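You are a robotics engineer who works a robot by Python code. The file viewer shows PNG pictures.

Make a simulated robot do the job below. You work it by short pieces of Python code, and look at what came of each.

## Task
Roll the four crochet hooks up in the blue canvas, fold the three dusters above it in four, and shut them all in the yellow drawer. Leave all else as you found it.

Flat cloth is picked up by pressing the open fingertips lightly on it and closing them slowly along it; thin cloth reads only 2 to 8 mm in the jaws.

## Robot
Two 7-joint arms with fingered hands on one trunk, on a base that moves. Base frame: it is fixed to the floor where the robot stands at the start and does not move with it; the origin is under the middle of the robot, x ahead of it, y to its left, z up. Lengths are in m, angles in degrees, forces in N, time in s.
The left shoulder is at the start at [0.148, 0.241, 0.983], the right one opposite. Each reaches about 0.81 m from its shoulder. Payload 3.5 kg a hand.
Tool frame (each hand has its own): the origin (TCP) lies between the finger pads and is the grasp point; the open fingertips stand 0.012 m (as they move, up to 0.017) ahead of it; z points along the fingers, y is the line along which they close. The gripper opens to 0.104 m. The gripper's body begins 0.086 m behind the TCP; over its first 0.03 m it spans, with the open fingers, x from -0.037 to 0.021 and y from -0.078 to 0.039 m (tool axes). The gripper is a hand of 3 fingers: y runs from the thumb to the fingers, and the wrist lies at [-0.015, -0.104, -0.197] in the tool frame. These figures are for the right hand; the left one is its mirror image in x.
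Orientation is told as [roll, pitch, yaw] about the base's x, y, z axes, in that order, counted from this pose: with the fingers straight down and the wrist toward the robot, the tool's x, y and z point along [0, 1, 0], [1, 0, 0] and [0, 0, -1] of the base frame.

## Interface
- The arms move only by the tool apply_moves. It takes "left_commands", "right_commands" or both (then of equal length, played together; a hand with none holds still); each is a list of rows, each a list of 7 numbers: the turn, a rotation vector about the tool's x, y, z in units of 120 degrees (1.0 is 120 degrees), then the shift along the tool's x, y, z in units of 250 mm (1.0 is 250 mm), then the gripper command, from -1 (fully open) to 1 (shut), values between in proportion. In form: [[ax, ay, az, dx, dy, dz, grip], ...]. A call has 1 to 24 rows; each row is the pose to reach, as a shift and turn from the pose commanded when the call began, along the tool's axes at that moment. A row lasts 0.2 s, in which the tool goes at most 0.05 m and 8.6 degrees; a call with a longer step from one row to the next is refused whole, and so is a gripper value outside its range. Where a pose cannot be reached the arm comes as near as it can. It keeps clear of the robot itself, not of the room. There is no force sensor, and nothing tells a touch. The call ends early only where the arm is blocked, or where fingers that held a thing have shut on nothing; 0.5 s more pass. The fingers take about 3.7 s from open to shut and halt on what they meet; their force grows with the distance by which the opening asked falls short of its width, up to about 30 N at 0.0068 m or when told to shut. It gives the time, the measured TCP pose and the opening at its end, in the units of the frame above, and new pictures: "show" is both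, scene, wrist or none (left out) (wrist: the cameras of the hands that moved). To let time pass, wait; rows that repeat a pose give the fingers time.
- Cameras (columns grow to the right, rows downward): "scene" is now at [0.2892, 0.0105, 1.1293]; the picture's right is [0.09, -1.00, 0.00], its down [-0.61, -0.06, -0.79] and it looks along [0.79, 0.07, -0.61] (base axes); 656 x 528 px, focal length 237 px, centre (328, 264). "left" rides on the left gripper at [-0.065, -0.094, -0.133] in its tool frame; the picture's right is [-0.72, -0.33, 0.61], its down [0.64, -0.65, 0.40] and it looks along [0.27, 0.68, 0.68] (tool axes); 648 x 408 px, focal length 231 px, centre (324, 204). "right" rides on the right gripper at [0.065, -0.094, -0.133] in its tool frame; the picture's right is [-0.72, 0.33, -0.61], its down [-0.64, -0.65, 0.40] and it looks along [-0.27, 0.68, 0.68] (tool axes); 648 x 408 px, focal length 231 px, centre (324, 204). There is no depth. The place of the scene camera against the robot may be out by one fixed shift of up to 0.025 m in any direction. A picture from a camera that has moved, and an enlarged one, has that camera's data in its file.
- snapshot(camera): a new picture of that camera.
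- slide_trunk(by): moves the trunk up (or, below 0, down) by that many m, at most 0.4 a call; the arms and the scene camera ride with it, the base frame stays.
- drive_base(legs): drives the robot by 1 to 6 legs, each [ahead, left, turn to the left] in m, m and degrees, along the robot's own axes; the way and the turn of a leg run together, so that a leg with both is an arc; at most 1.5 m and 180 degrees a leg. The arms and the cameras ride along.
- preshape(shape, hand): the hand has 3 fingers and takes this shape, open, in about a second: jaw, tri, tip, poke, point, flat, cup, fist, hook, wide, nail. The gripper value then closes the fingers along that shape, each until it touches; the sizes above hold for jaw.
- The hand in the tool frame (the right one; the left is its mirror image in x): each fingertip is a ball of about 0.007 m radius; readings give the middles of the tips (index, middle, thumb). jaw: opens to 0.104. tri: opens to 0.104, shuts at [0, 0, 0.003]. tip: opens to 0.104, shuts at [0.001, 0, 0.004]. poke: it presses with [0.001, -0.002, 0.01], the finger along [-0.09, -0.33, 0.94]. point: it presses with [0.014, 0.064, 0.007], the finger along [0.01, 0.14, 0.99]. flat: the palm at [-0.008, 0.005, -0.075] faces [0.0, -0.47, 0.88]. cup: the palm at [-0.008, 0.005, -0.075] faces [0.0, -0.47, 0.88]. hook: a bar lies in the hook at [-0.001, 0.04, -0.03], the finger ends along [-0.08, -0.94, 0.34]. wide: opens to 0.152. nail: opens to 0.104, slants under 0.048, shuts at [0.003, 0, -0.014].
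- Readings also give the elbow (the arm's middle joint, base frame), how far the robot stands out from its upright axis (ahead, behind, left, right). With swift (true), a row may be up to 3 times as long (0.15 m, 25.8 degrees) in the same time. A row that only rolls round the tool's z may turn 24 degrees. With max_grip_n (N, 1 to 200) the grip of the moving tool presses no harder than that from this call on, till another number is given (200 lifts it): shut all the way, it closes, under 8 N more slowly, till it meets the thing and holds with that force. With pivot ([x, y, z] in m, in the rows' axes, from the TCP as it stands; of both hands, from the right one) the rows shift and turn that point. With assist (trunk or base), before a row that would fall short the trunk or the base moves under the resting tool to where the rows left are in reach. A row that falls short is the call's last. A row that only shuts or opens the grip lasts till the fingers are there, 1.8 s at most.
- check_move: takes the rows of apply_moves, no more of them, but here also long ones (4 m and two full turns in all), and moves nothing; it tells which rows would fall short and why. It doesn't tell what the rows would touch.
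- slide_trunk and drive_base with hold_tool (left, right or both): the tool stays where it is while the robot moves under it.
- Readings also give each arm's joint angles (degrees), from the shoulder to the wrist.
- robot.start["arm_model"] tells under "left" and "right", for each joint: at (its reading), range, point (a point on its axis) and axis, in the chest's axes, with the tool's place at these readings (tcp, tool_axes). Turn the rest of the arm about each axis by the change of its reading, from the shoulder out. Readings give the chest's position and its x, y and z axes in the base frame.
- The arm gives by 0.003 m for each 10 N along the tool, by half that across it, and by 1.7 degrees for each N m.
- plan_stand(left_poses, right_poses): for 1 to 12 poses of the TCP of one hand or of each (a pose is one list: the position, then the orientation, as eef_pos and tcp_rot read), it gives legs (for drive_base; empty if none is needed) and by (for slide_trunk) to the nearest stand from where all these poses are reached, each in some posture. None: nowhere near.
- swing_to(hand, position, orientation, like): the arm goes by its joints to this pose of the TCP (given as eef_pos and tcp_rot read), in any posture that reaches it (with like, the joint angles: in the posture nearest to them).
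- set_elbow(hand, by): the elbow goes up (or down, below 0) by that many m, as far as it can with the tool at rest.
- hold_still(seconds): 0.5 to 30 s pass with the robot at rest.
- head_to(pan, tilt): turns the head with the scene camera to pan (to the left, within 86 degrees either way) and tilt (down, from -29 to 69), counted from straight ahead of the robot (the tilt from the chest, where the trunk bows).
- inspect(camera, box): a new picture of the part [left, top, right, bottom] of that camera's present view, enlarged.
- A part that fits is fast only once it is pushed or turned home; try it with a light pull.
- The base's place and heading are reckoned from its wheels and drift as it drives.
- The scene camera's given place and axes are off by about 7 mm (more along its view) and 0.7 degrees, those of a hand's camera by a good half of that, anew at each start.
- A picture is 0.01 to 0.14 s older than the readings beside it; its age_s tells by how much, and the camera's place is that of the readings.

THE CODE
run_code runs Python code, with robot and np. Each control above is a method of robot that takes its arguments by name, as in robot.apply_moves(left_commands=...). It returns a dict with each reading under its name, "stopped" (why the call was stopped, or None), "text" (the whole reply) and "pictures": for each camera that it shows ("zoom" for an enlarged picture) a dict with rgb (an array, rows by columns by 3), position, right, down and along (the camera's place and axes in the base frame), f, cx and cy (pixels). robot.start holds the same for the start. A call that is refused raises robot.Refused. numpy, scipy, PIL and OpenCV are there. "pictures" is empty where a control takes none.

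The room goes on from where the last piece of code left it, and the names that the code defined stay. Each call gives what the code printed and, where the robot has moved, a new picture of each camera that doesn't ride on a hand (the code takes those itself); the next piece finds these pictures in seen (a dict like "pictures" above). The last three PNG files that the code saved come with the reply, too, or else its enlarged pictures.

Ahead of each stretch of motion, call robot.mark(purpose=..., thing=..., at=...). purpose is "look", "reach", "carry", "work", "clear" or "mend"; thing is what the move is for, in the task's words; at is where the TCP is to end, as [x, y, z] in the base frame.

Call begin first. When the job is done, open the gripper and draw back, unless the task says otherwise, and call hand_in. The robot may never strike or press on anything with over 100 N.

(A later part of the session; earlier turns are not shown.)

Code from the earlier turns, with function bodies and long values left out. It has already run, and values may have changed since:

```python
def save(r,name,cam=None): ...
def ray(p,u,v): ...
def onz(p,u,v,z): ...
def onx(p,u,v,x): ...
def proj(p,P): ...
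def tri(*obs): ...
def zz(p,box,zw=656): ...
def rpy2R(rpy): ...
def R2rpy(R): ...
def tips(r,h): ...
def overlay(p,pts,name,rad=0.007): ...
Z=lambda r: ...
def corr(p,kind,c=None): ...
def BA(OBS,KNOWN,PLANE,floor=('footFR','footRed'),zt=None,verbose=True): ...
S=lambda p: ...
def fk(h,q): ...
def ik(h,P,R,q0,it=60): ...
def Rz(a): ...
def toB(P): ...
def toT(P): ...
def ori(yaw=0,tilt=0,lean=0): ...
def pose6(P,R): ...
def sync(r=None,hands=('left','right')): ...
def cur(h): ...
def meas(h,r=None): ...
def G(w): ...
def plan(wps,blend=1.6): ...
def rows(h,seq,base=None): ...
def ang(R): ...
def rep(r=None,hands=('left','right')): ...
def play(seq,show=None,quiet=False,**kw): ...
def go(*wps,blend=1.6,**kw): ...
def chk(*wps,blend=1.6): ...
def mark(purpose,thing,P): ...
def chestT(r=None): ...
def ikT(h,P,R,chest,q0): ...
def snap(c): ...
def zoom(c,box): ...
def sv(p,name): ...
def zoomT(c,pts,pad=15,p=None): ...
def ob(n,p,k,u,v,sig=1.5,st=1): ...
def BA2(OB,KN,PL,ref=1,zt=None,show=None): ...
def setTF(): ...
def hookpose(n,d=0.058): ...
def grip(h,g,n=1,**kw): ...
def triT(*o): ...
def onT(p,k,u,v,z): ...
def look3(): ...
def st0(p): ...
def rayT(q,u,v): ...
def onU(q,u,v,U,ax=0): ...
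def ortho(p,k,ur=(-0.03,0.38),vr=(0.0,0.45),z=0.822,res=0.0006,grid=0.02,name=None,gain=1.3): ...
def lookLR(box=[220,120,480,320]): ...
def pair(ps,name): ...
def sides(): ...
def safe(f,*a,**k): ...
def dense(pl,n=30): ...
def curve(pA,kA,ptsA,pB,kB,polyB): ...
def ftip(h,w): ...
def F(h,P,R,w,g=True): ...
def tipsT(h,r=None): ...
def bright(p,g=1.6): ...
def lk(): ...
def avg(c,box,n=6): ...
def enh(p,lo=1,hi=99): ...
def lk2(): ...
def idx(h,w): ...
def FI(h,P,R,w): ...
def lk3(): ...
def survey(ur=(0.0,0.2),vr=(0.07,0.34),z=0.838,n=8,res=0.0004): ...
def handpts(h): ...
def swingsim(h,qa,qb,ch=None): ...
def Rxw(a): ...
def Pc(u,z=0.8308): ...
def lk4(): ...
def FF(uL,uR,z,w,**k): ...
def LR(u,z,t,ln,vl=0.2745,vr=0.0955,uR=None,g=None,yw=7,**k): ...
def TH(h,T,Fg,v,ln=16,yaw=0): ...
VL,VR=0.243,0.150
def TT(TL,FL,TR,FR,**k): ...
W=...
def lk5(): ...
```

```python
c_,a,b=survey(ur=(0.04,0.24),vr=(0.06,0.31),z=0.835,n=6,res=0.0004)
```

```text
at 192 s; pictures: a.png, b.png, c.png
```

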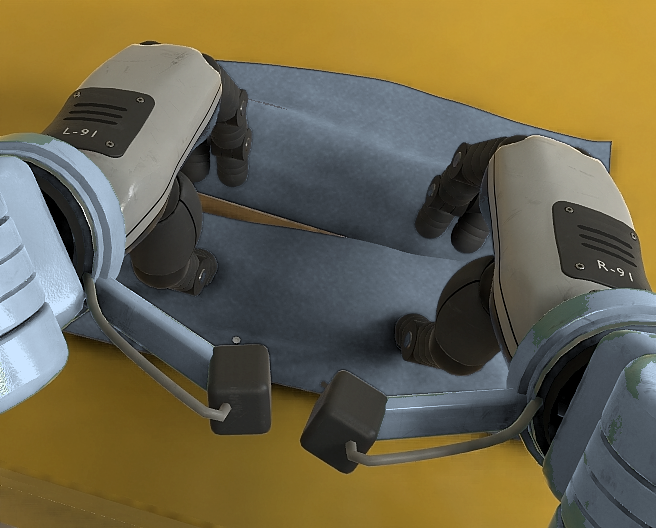

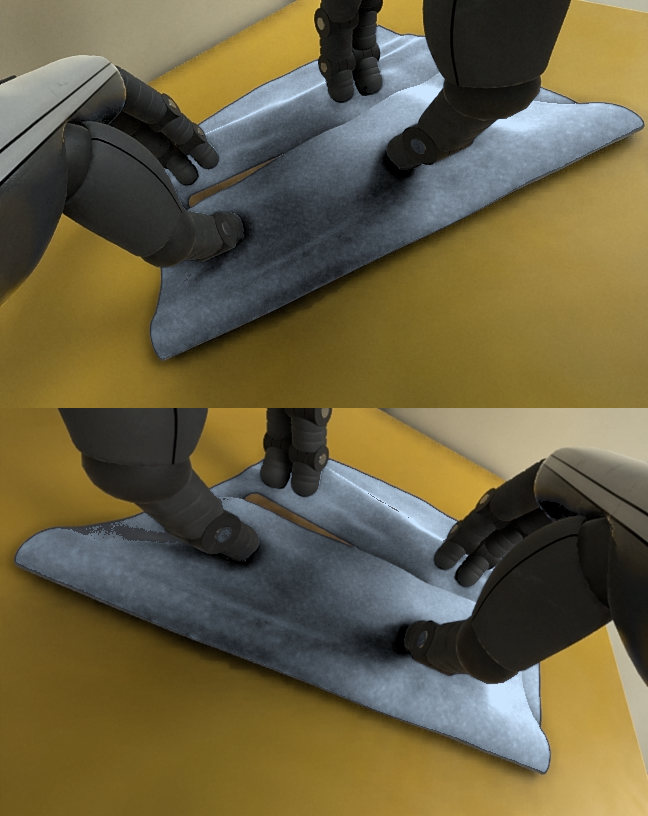

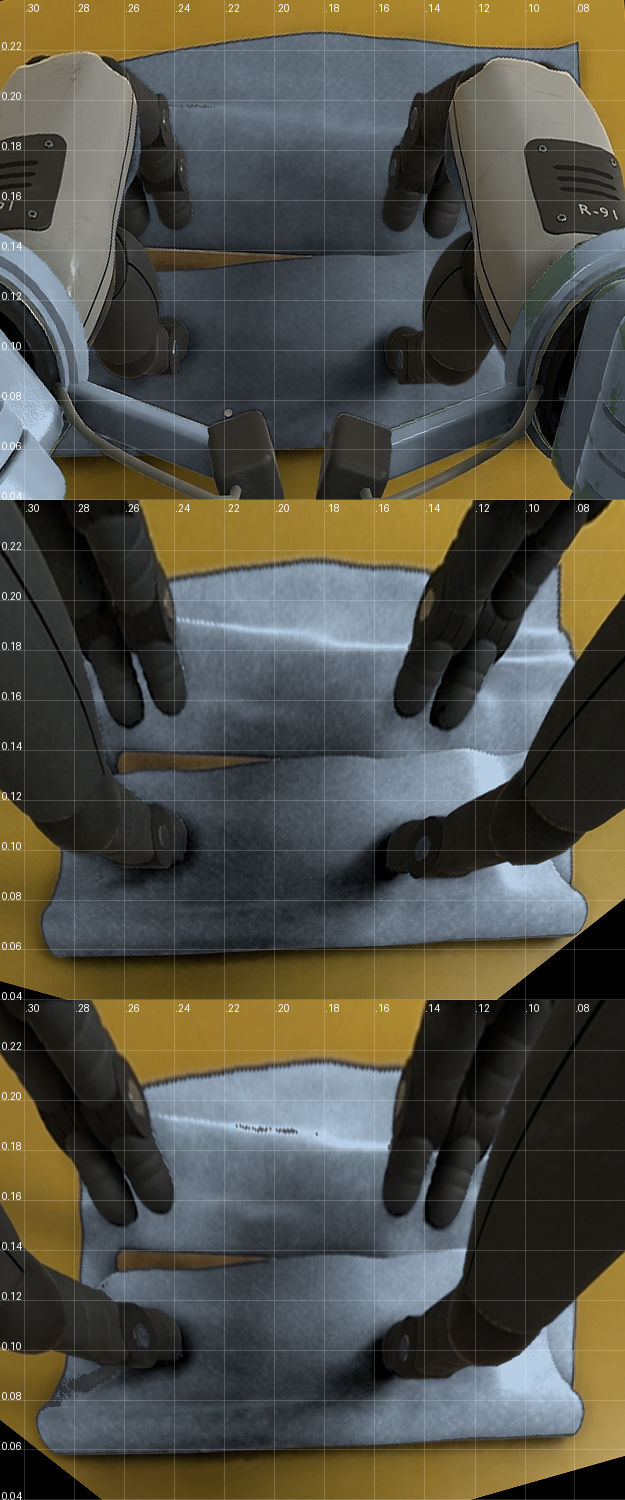

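```python
mark('work','blue canvas',TH('left',(0.125,0.842),(0.147,0.830),0.213,ln=0)[0])
r=go(TT((0.102,0.849),(0.146,0.858),(0.099,0.849),(0.146,0.858),n=1),dict(L=TH('left',(0.094,0.850),(0.156,0.846),0.213,ln=0,yaw=-3),R=([0.125,0.05,0.872],Rxw(14)@ori(0,0),G(0.06))),dict(L=TH('left',(0.094,0.8408),(0.153,0.8298),0.213,ln=0,yaw=-3),v=0.006,w=5),blend=0.8);print(tipsT('left'))
def lk6():
    a=avg('left',[260,120,520,330],3);b=avg('right',[0,40,330,250],3);pair([enh(a),enh(b)],'a');c=avg('scene',[315,230,435,326],4);sv(enh(c),'b');return a,b,c
a,b,c_=lk6()
```

```text
rows 9 clock 194.1
left T [0.1239 0.2106 0.8387] yaw,tilt,lean [-3.1  9.4  0. ] err [-0.4 -0.8 -0. ] w 0.046 elb [-0.12  0.44  1.  ] q [32.1, 7.7, -50.7, 95.2, 5.3, -88.0, 48.4]
right T [0.1247 0.0502 0.8724] yaw,tilt,lean [ 0.1 -0.1 14. ] err [-0.3  0.2  0.4] w 0.0578 elb [-0.11 -0.26  1.11] q [51.6, 47.3, -78.7, 116.0, 20.9, -60.4, 83.1]
[[0.1527 0.203  0.8295]
 [0.153  0.2198 0.8295]
 [0.0928 0.2124 0.8407]]
at 194 s; pictures: scene, a.png, b.png
```

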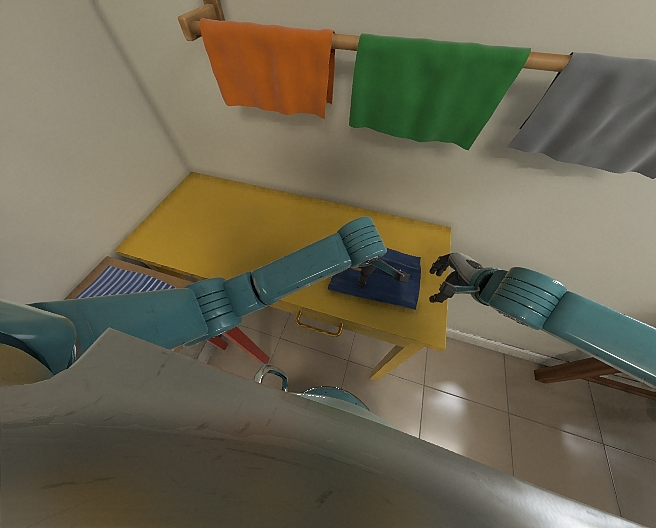

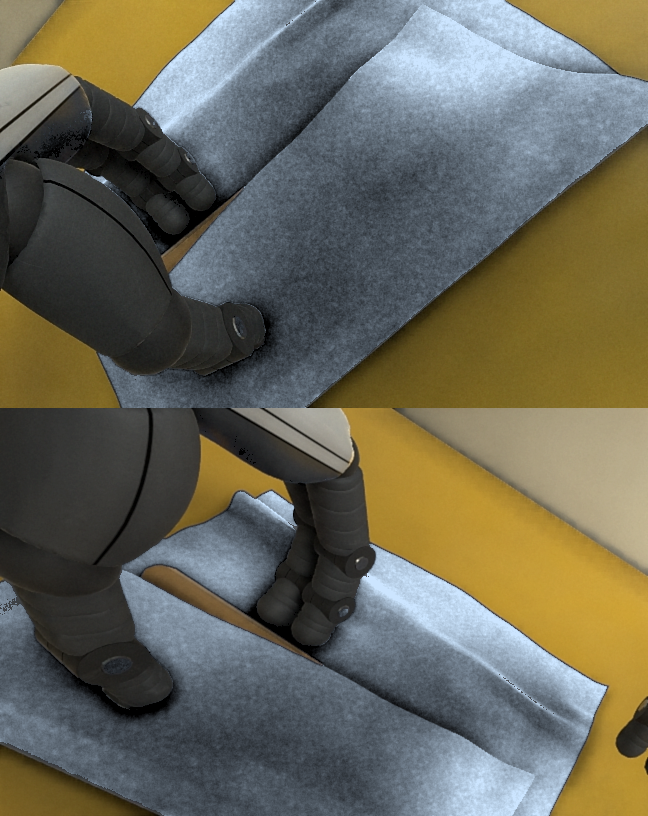

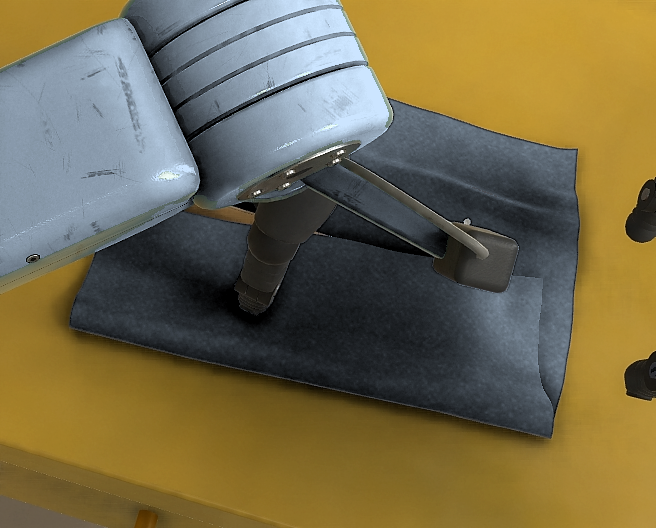

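```python
import inspect as _i
print(rep())
```

```text
left T [0.1239 0.2106 0.8387] yaw,tilt,lean [-3.1  9.4  0. ] err [-0.4 -0.8 -0. ] w 0.046 elb [-0.12  0.44  1.  ] q [32.1, 7.7, -50.7, 95.2, 5.3, -88.0, 48.4]
right T [0.1247 0.0502 0.8724] yaw,tilt,lean [ 0.1 -0.1 14. ] err [-0.3  0.2  0.4] w 0.0578 elb [-0.11 -0.26  1.11] q [51.6, 47.3, -78.7, 116.0, 20.9, -60.4, 83.1]
None
at 194 s; pictures: none, as the robot has not moved
```

```python
o=survey(ur=(0.03,0.25),vr=(0.05,0.32),z=0.836,n=6,res=0.0005)
print(tipsT('left'),tipsT('right'))
```

```text
[[0.1527 0.203  0.8295]
 [0.153  0.2198 0.8295]
 [0.0928 0.2124 0.8407]] [[0.1611 0.0575 0.8705]
 [0.1604 0.0402 0.8659]
 [0.0863 0.0502 0.8696]]
at 194 s; pictures: a.png, b.png, c.png
```

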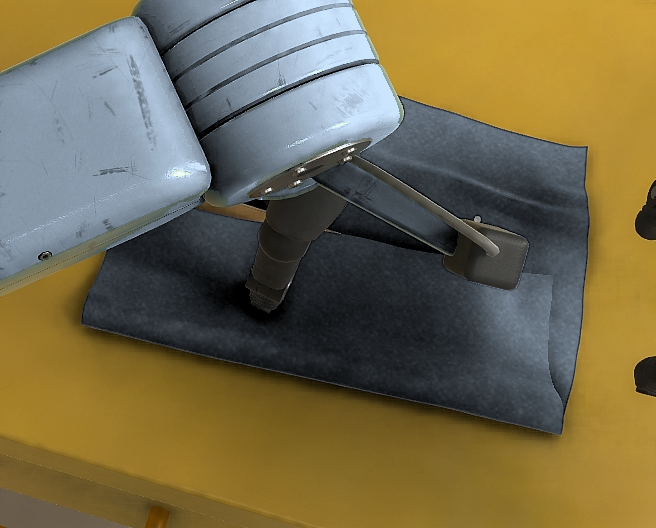

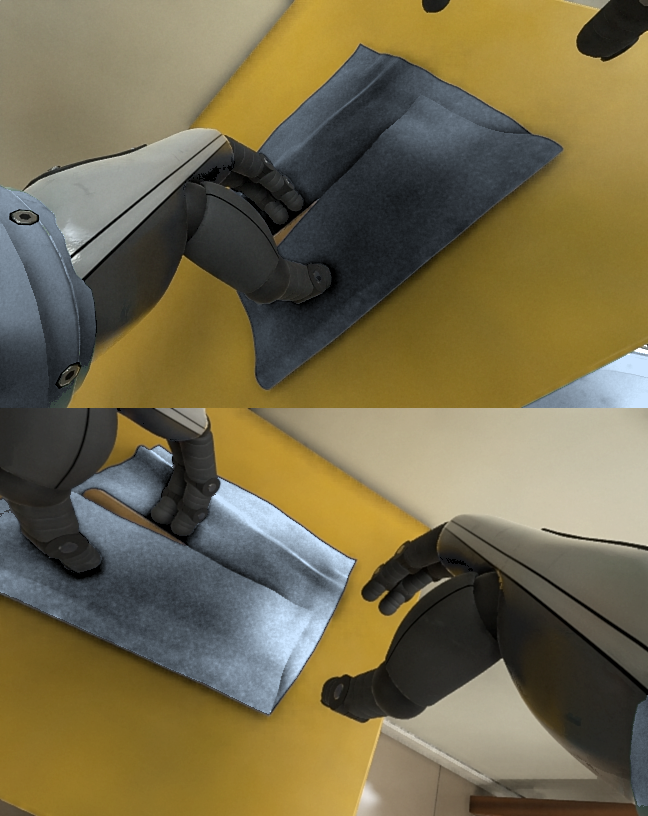

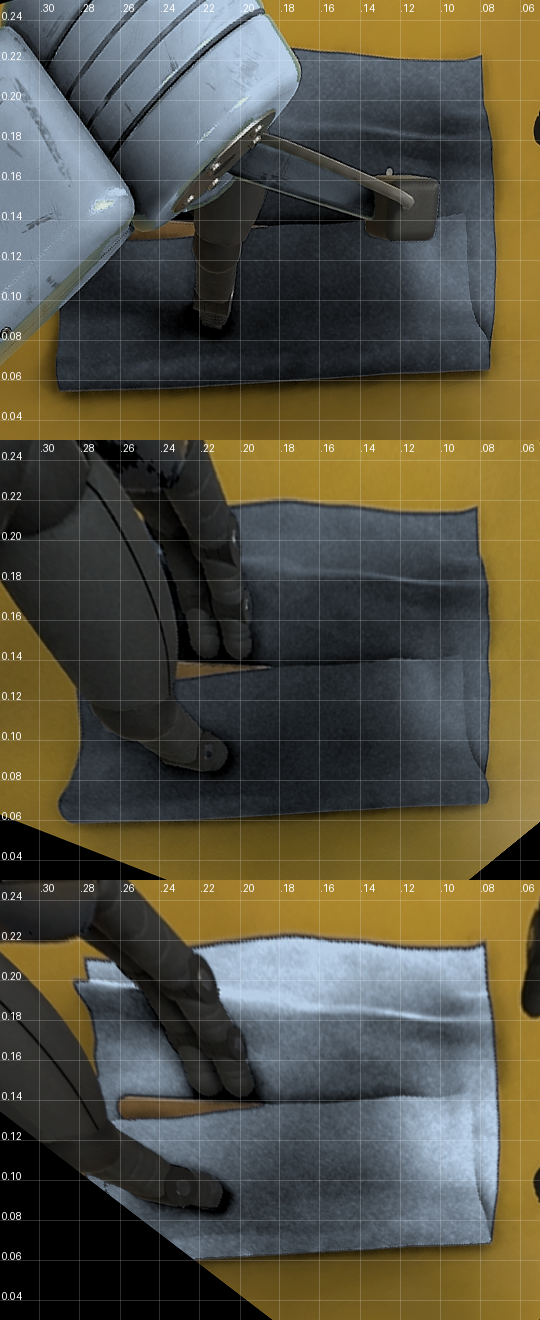

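```python
mark('work','blue canvas',[0.135,0.213,0.836])
r=safe(go,dict(L=TH('left',(0.102,0.8402),(0.149,0.8298),0.213,ln=0,yaw=-3),v=0.03,gv=0.3),
 dict(L=TH('left',(0.118,0.8402),(0.146,0.8298),0.213,ln=0,yaw=-3),v=0.03,gv=0.3))
rep();print(tipsT('left'))
o=survey(ur=(0.03,0.25),vr=(0.05,0.32),z=0.836,n=4,res=0.0005)
```

```text
rows 4 clock 195.4
left T [0.1334 0.2114 0.839 ] yaw,tilt,lean [-3.2 18.4  0.2] err [ 0.1 -0.8  0.8] w 0.0201 elb [-0.09  0.43  1.01] q [37.2, 4.1, -47.2, 85.8, 13.2, -91.6, 43.7]
left T [0.1334 0.2114 0.839 ] yaw,tilt,lean [-3.2 18.4  0.2] err [ 0.1 -0.8  0.8] w 0.0201 elb [-0.09  0.43  1.01] q [37.2, 4.1, -47.2, 85.8, 13.2, -91.6, 43.7]
right T [0.1245 0.0504 0.8726] yaw,tilt,lean [ 0.1 -0.1 14. ] err [-0.5  0.4  0.6] w 0.0578 elb [-0.11 -0.26  1.11] q [51.6, 47.2, -78.7, 116.0, 20.9, -60.4, 83.1]
[[0.1452 0.2044 0.8319]
 [0.1463 0.2217 0.8322]
 [0.1217 0.2124 0.842 ]]
at 197 s; pictures: scene, a.png, b.png, c.png
```

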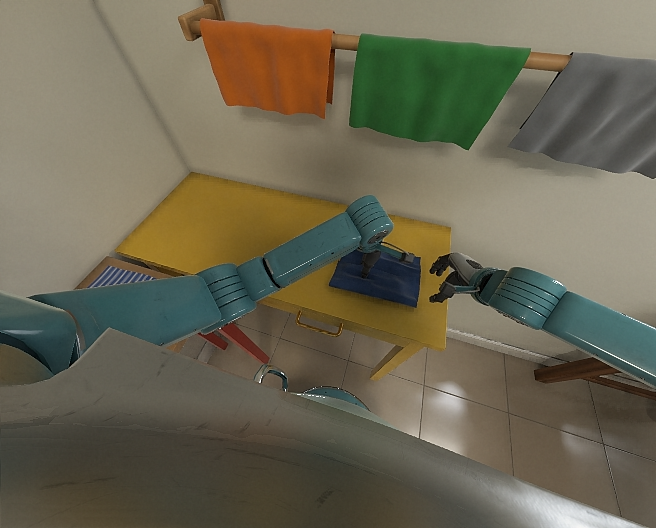

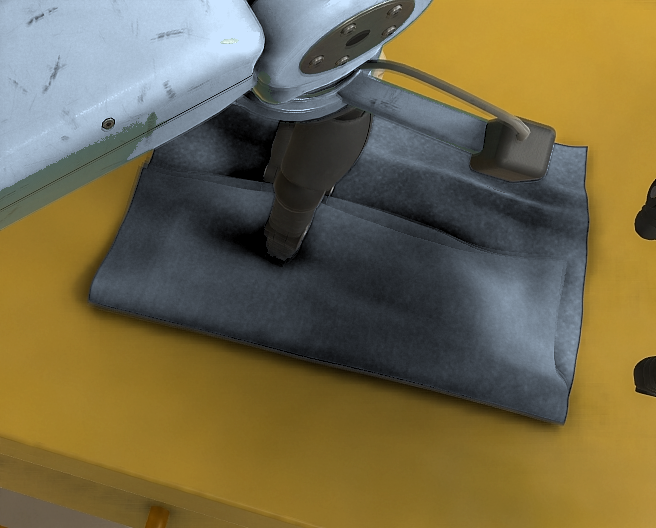

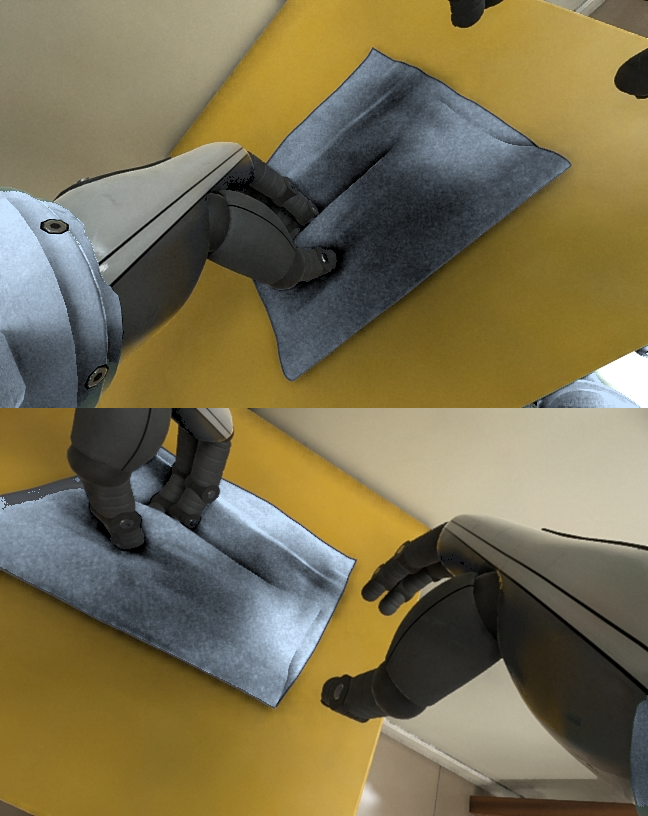

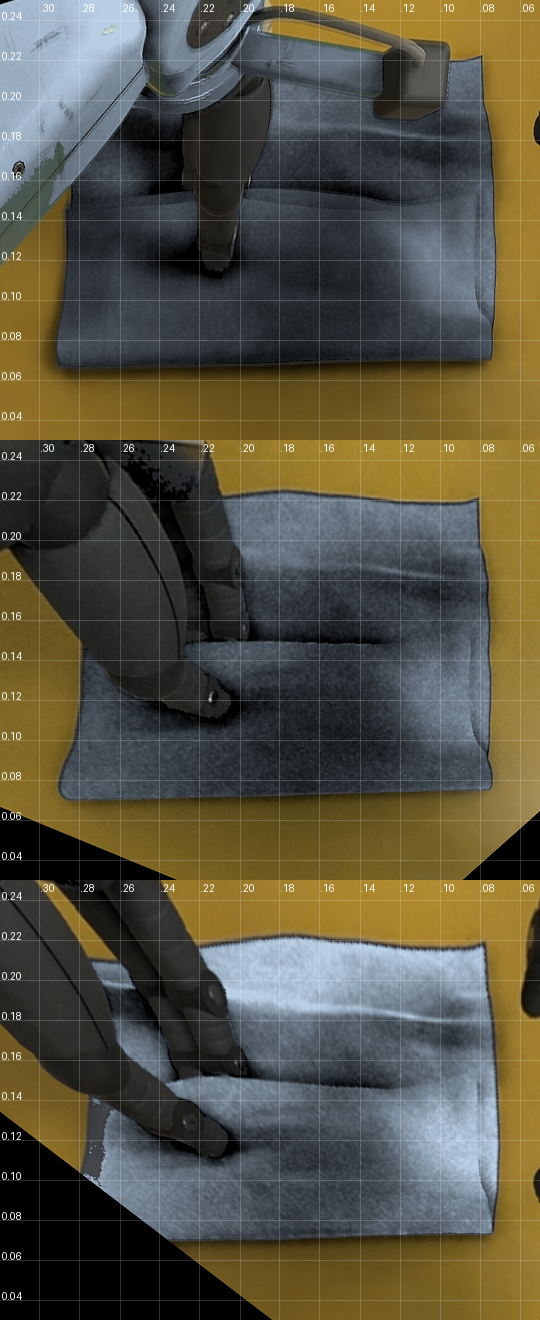

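```python
r=safe(go,dict(L=TH('left',(0.131,0.8405),(0.1465,0.8300),0.213,ln=0,yaw=-3),v=0.03,gv=0.3))
print(tipsT('left'))
o=survey(ur=(0.03,0.25),vr=(0.05,0.32),z=0.836,n=4,res=0.0005)
```

```text
rows 4 clock 198.5
left T [0.141  0.2116 0.8388] yaw,tilt,lean [-3.3 31.4  0.1] err [ 0.2 -0.8  0.8] w 0.0068 elb [-0.06  0.4   1.04] q [44.6, -1.3, -43.0, 68.8, 21.8, -95.3, 37.3]
[[0.145  0.2059 0.833 ]
 [0.1461 0.2224 0.8318]
 [0.1332 0.2122 0.841 ]]
at 199 s; pictures: scene, a.png, b.png, c.png
```

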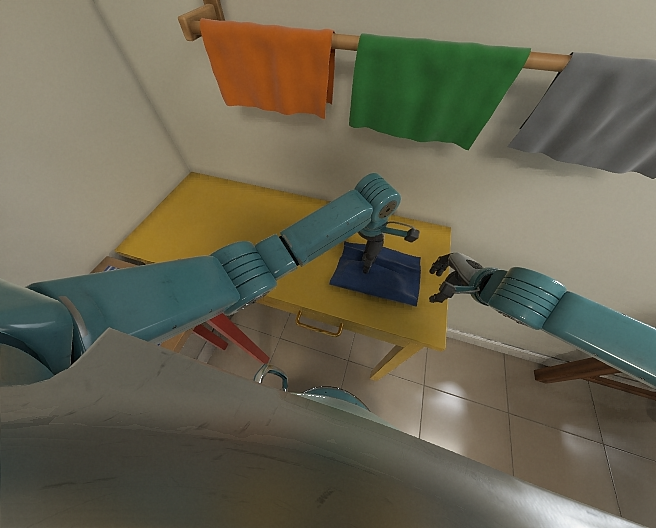

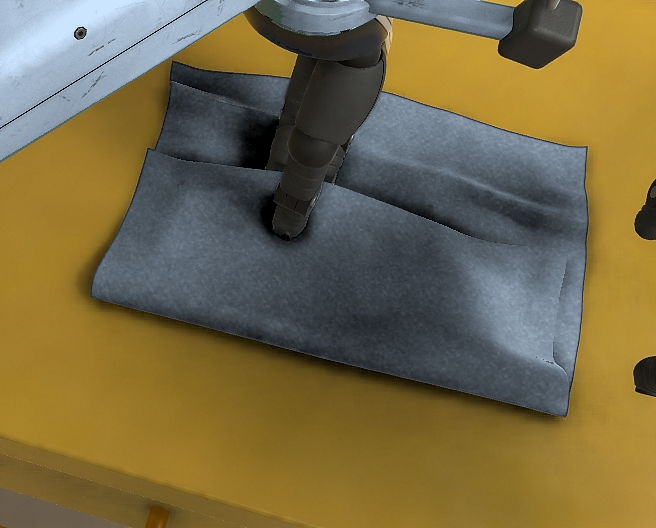

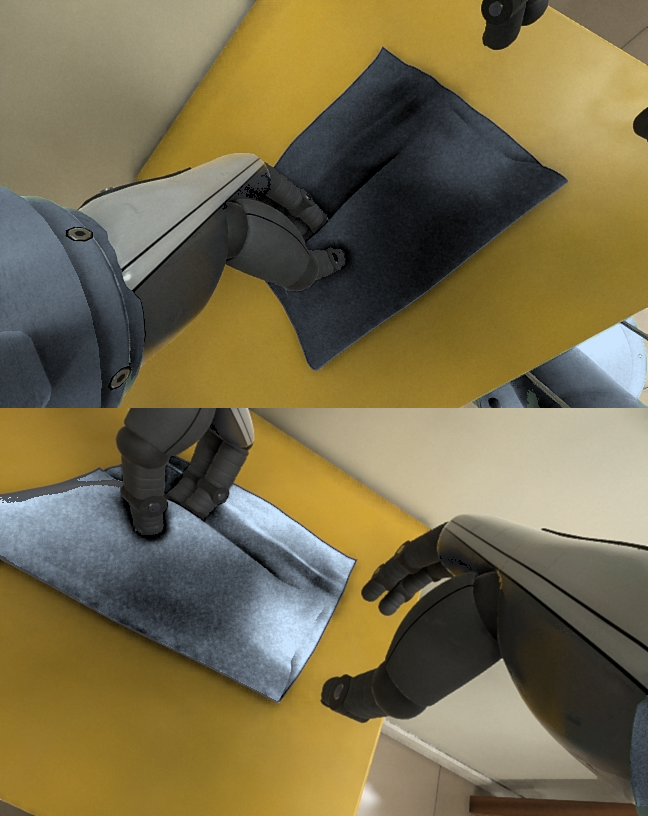

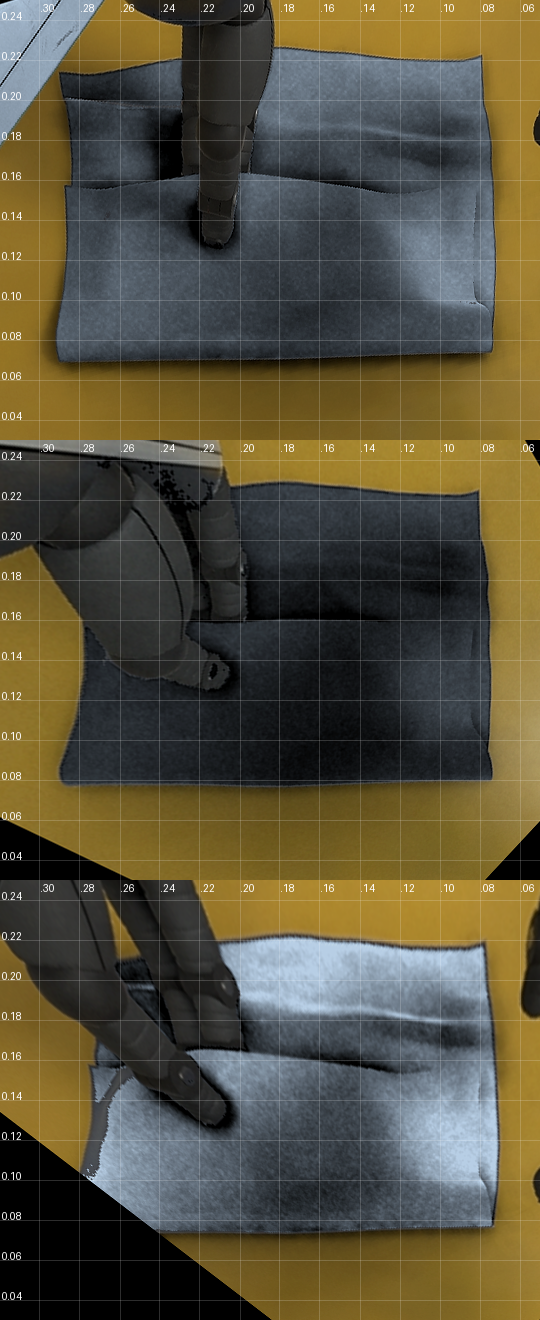

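```python
mark('reach','blue canvas',[0.107,0.197,0.835])
r=safe(go,dict(L=TH('left',(0.129,0.8415),(0.160,0.8305),0.213,ln=0,yaw=-3),v=0.04,gv=0.35),
 dict(L=TH('left',(0.128,0.845),(0.176,0.836),0.213,ln=0,yaw=-3),v=0.04,gv=0.35),
 dict(L=TH('left',(0.105,0.860),(0.176,0.858),0.208,ln=0,yaw=-2),v=0.08,gv=0.4),
 dict(L=TH('left',(0.064,0.856),(0.156,0.857),0.197,ln=0,yaw=-1),v=0.08,gv=0.4))
print(tipsT('left'))
o=survey(ur=(0.03,0.25),vr=(0.05,0.32),z=0.836,n=4,res=0.0005)
```

```text
rows 7 clock 200.7
left T [0.1099 0.1949 0.8602] yaw,tilt,lean [-0.9 -1.2  0.1] err [-0.3 -1.3  0.2] w 0.0692 elb [-0.14  0.45  0.99] q [28.3, 8.1, -56.0, 104.1, -7.8, -88.8, 55.7]
[[0.1523 0.1885 0.8572]
 [0.1507 0.2054 0.8572]
 [0.0676 0.1956 0.8557]]
at 201 s; pictures: scene, a.png, b.png, c.png
```

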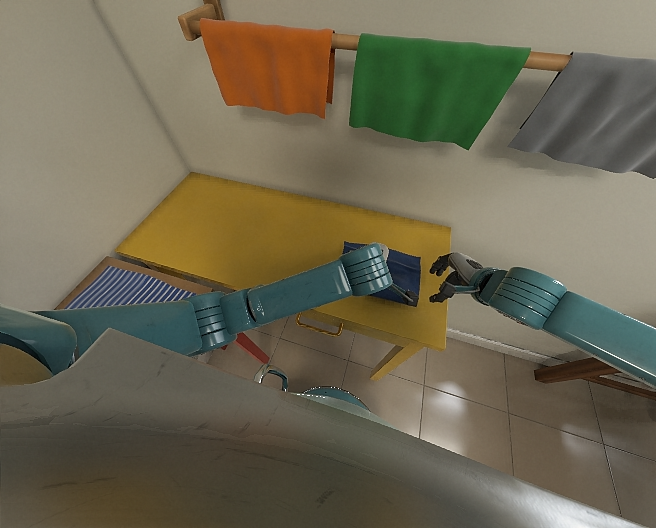

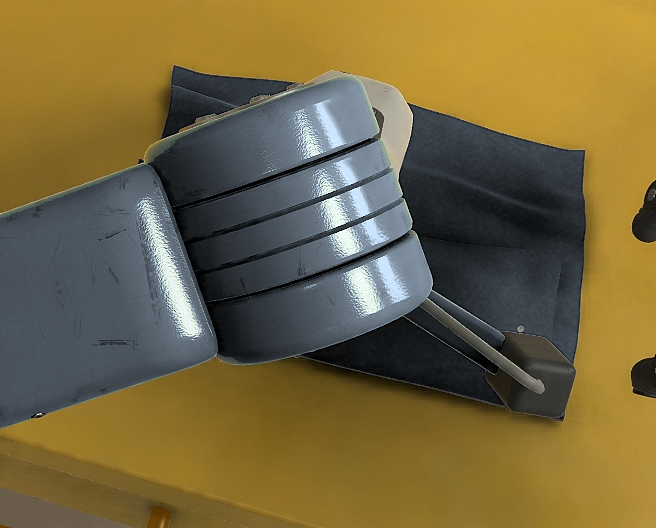

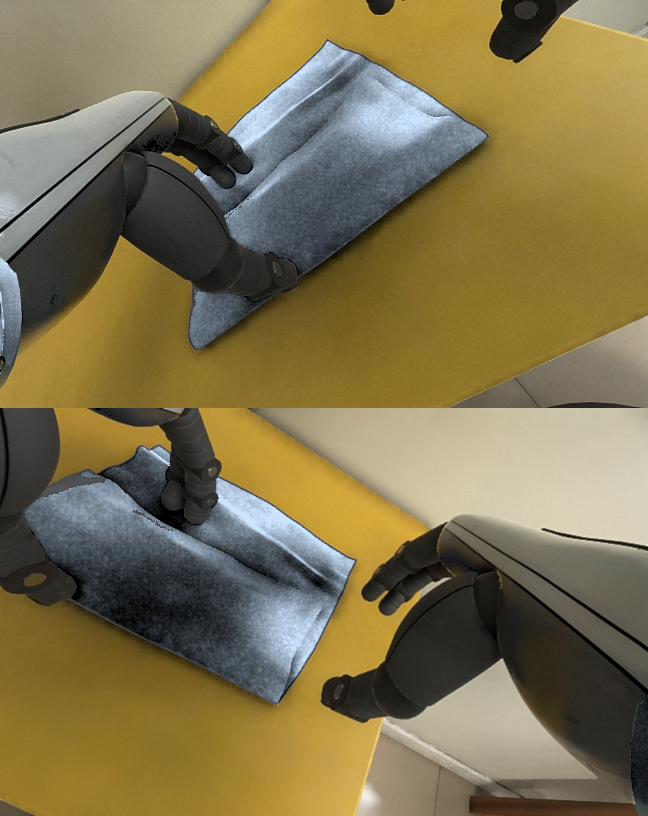

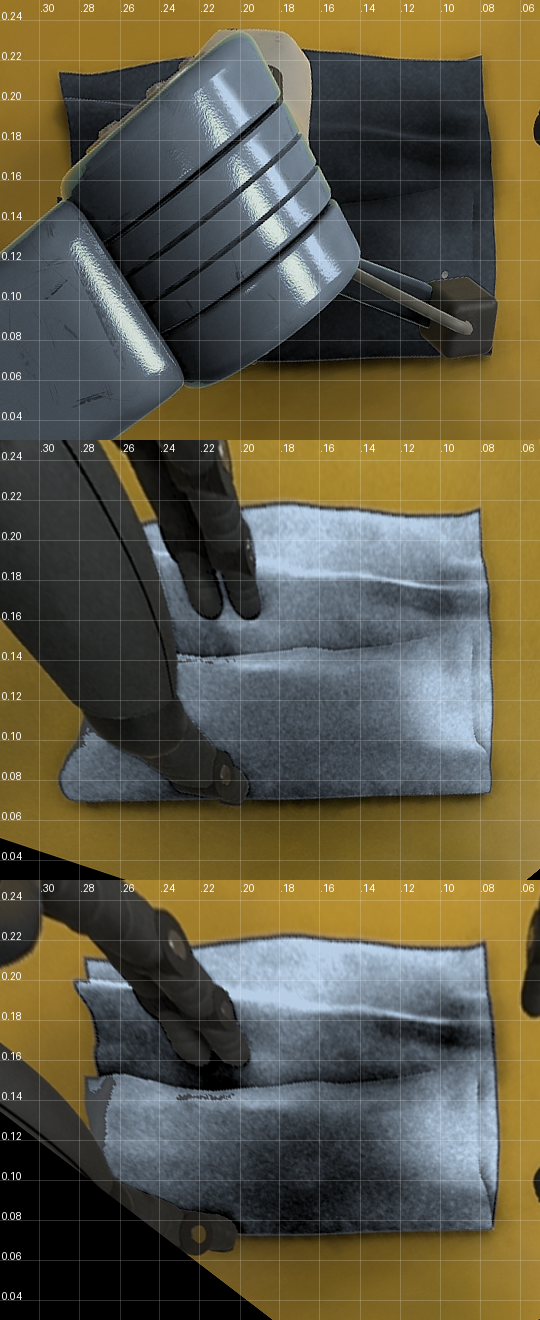

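```python
V1=0.197
mark('work','blue canvas',[0.118,V1,0.834])
r=safe(go,dict(L=TH('left',(0.060,0.836),(0.156,0.838),V1,ln=0,yaw=-1),v=0.06,gv=0.4),
 dict(L=TH('left',(0.062,0.829),(0.154,0.8325),V1,ln=0,yaw=-1),v=0.03,gv=0.3),
 dict(L=TH('left',(0.076,0.829),(0.147,0.832),V1,ln=0,yaw=-1),v=0.03,gv=0.2),
 dict(L=TH('left',(0.086,0.8305),(0.147,0.8315),V1,ln=0,yaw=-1),v=0.03,gv=0.2),max_grip_n=8)
print(tipsT('left'))
o=survey(ur=(0.03,0.25),vr=(0.05,0.32),z=0.836,n=4,res=0.0005)
```

```text
rows 6 clock 202.2
left T [0.1167 0.1954 0.835 ] yaw,tilt,lean [-0.9 -2.  -0.2] err [ 0.1 -1.1  0.5] w 0.0536 elb [-0.14  0.45  0.98] q [27.1, 8.3, -56.4, 99.6, -9.3, -83.0, 57.0]
[[0.1488 0.189  0.8321]
 [0.1493 0.2058 0.8315]
 [0.0809 0.1959 0.8301]]
at 202 s; pictures: scene, a.png, b.png, c.png
```

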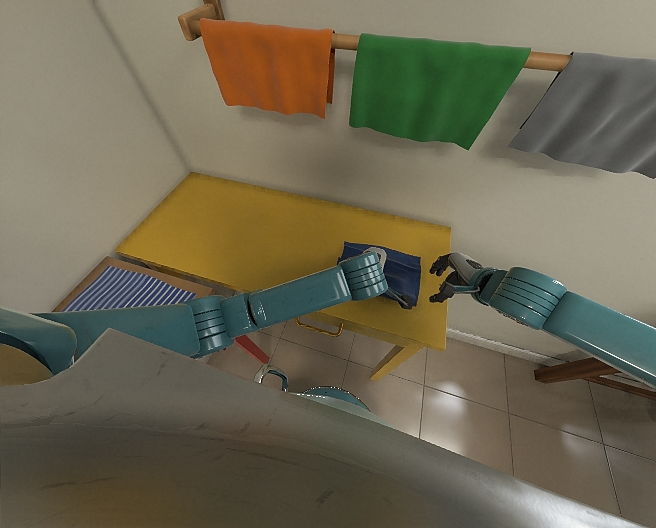

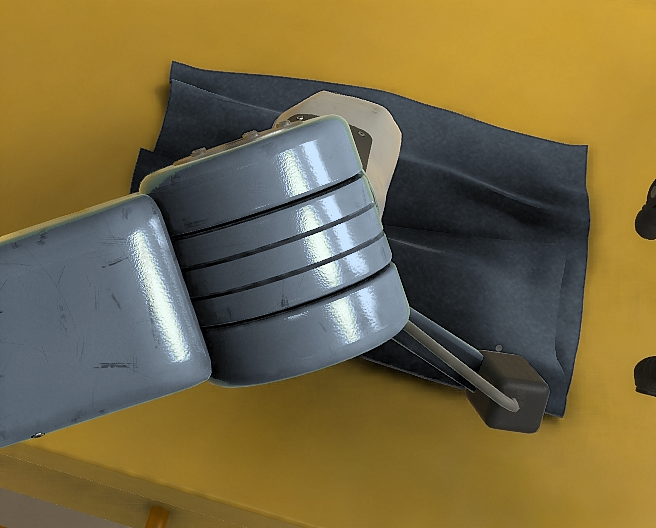

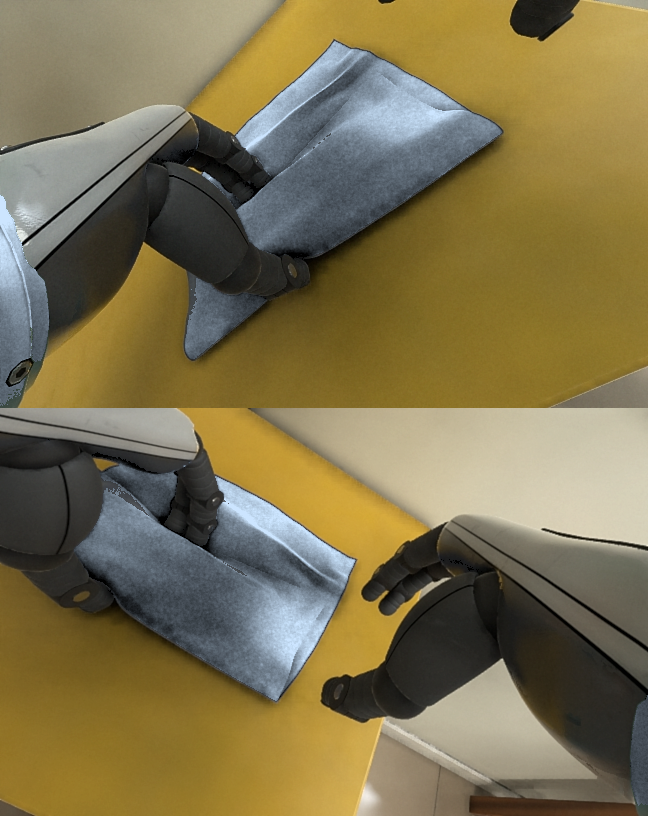

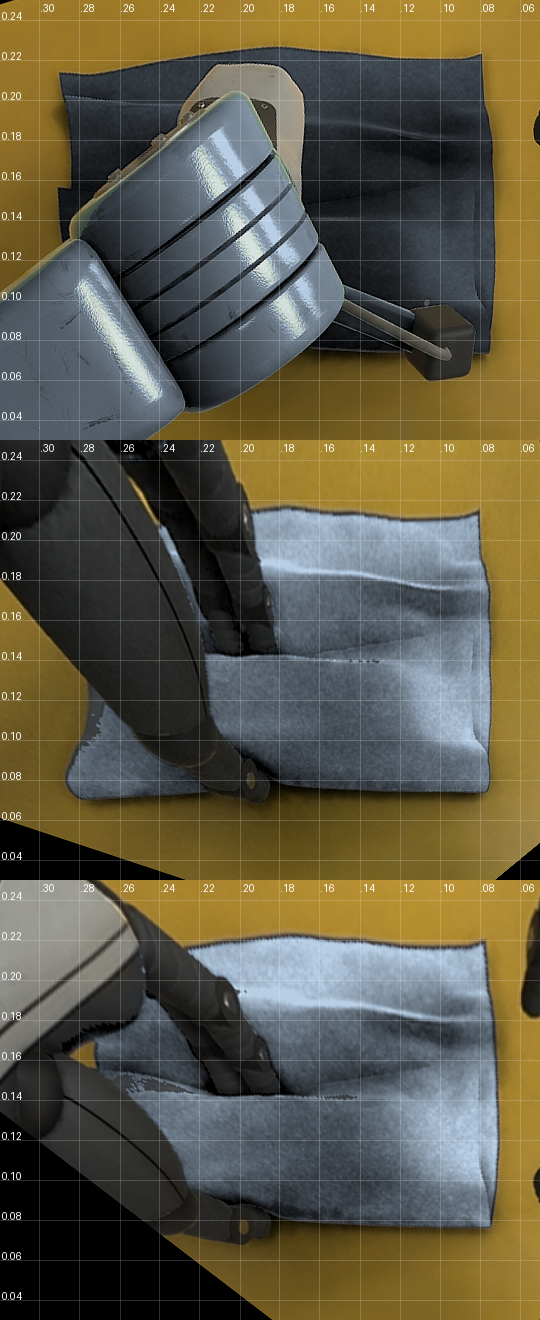

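```python
def PL(uF,zF,t,w,wc,v=None,h='left',yaw=-1,ln=0):
    # fingers' tip centre at (uF,zF), real width w, commanded width wc
    R=Rz(yaw)@Rxw(-ln if h=='left' else ln)@ori(0,t)
    return (np.array([uF,V1 if v is None else v,zF])-R@np.array([0,w/2+0.007,0.004]),R,G(wc))
r=safe(go,dict(L=PL(0.149,0.832,10,0.0535,0.040),v=0.03,w=20,gv=0.3),
 dict(L=PL(0.152,0.835,40,0.0535,0.036),v=0.03,w=20,gv=0.3),max_grip_n=8)
print(tipsT('left'))
o=survey(ur=(0.03,0.25),vr=(0.05,0.32),z=0.836,n=4,res=0.0005)
```

```text
Traceback (most recent call last):
  File "code105", line 6, in <module>
    r=safe(go,dict(L=PL(0.149,0.832,10,0.0535,0.040),v=0.03,w=20,gv=0.3),
  File "code48", line 2, in safe
    try:return f(*a,**k)
               ~^^^^^^^^
  File "code14", line 57, in go
    def go(*wps,blend=1.6,**kw):return play(plan(wps,blend),**kw)
                                       ~~~~^^^^^^^^^^^^^^^^^^^^^^
  File "code14", line 50, in play
    r=robot.apply_moves(**args,**kw);ST['r']=r
Refused: row 2 steps farther than a row can; nothing moved
at 202 s; pictures: scene
```

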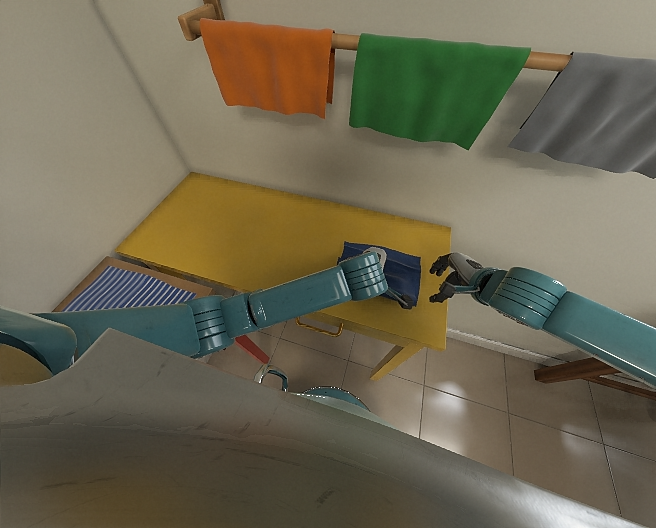

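```python
r=safe(go,dict(L=PL(0.149,0.832,10,0.0535,0.040),v=0.008,w=5),
 dict(L=PL(0.152,0.835,40,0.0535,0.036),v=0.008,w=5),max_grip_n=8)
print(tipsT('left'))
o=survey(ur=(0.03,0.25),vr=(0.05,0.32),z=0.836,n=4,res=0.0005)
```

```text
rows 10 clock 204.8
left T [0.1286 0.1966 0.8599] yaw,tilt,lean [-1.  40.  -0.2] err [-0.1 -0.8  0.1] w 0.0365 elb [-0.04  0.39  1.07] q [52.7, -1.9, -49.6, 61.8, 35.8, -98.8, 43.3]
[[0.1454 0.1897 0.8405]
 [0.1461 0.2073 0.8411]
 [0.1073 0.1971 0.8744]]
at 205 s; pictures: scene, a.png, b.png, c.png
```

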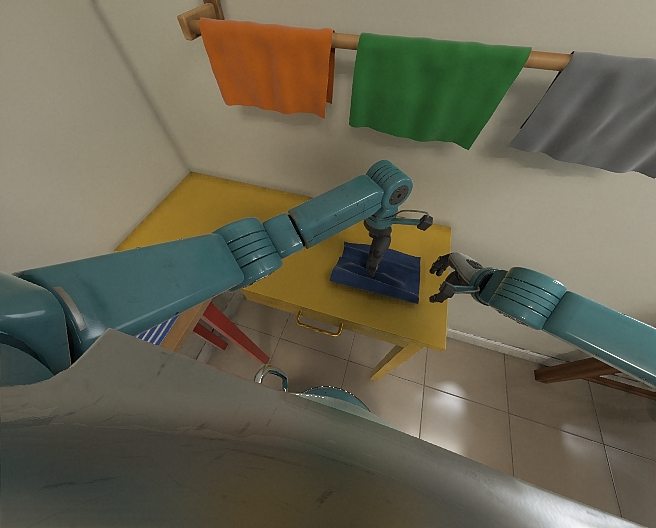

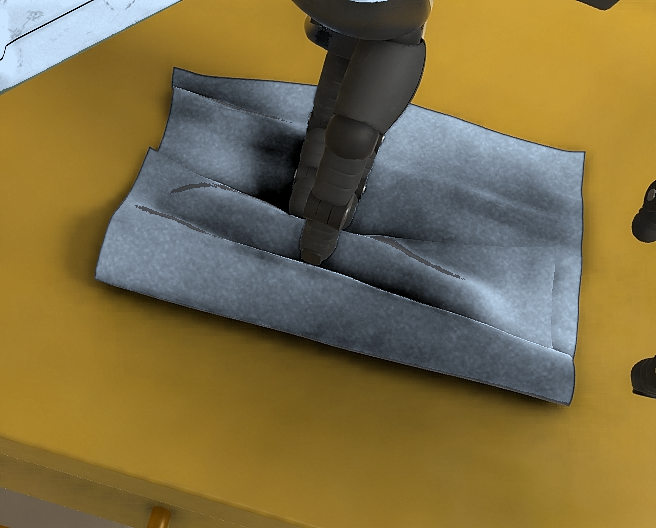

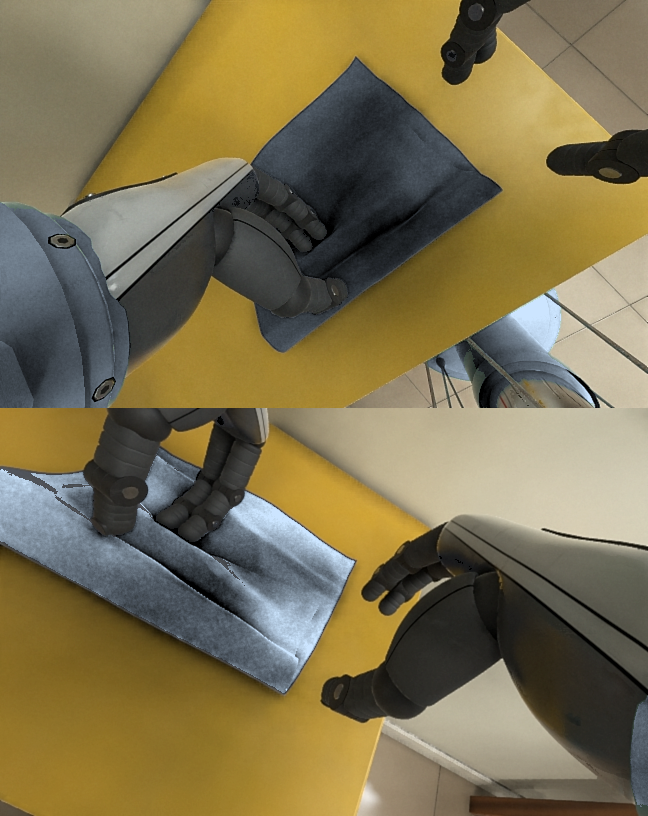

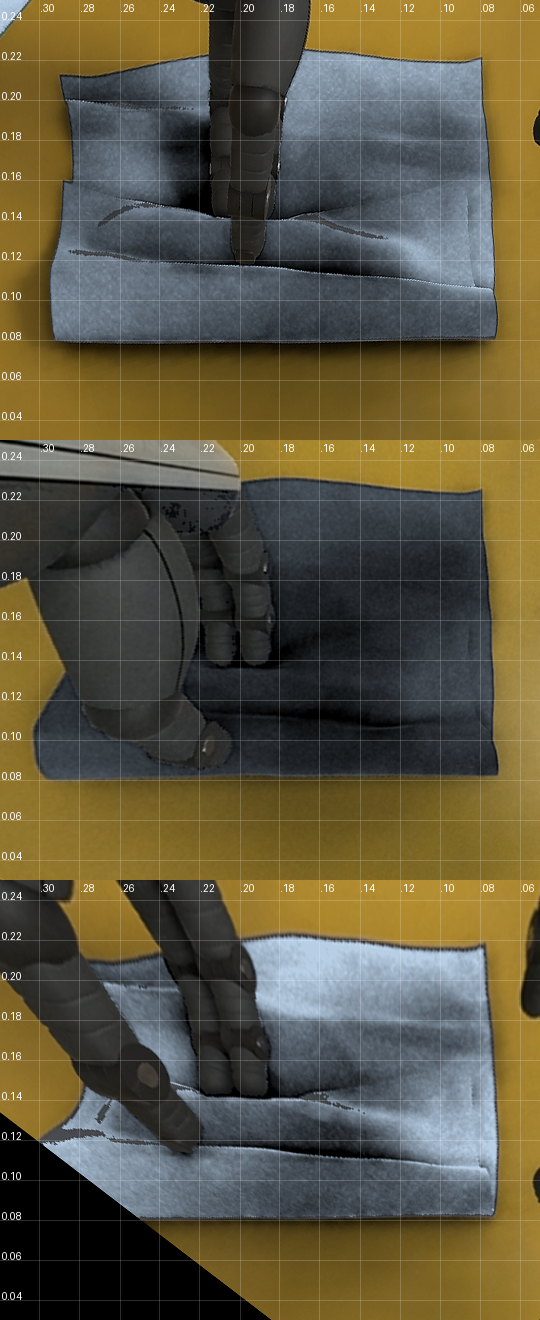

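```python
a=avg('scene',[322,245,376,289],8);b=avg('scene',[378,262,432,306],8)
pair([enh(a),enh(b)],'a')
c=avg('right',[90,120,270,233],8);d=avg('right',[0,70,150,165],8)
pair([enh(c),enh(d)],'b')
e=avg('left',[330,130,480,225],8);sv(enh(e),'c')
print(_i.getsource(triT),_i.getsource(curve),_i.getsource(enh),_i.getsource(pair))
```

```text
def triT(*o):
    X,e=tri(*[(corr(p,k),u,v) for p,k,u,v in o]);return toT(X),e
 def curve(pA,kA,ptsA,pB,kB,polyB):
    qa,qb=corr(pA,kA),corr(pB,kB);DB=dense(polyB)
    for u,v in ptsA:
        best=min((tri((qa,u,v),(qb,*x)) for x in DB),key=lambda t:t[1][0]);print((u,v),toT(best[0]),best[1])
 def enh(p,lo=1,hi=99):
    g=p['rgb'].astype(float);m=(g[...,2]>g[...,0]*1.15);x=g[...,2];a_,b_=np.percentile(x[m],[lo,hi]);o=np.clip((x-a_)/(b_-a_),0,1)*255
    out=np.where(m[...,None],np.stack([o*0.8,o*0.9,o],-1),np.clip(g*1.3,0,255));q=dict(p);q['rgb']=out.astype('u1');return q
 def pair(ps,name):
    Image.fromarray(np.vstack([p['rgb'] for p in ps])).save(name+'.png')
at 205 s; pictures: a.png, b.png, c.png
```

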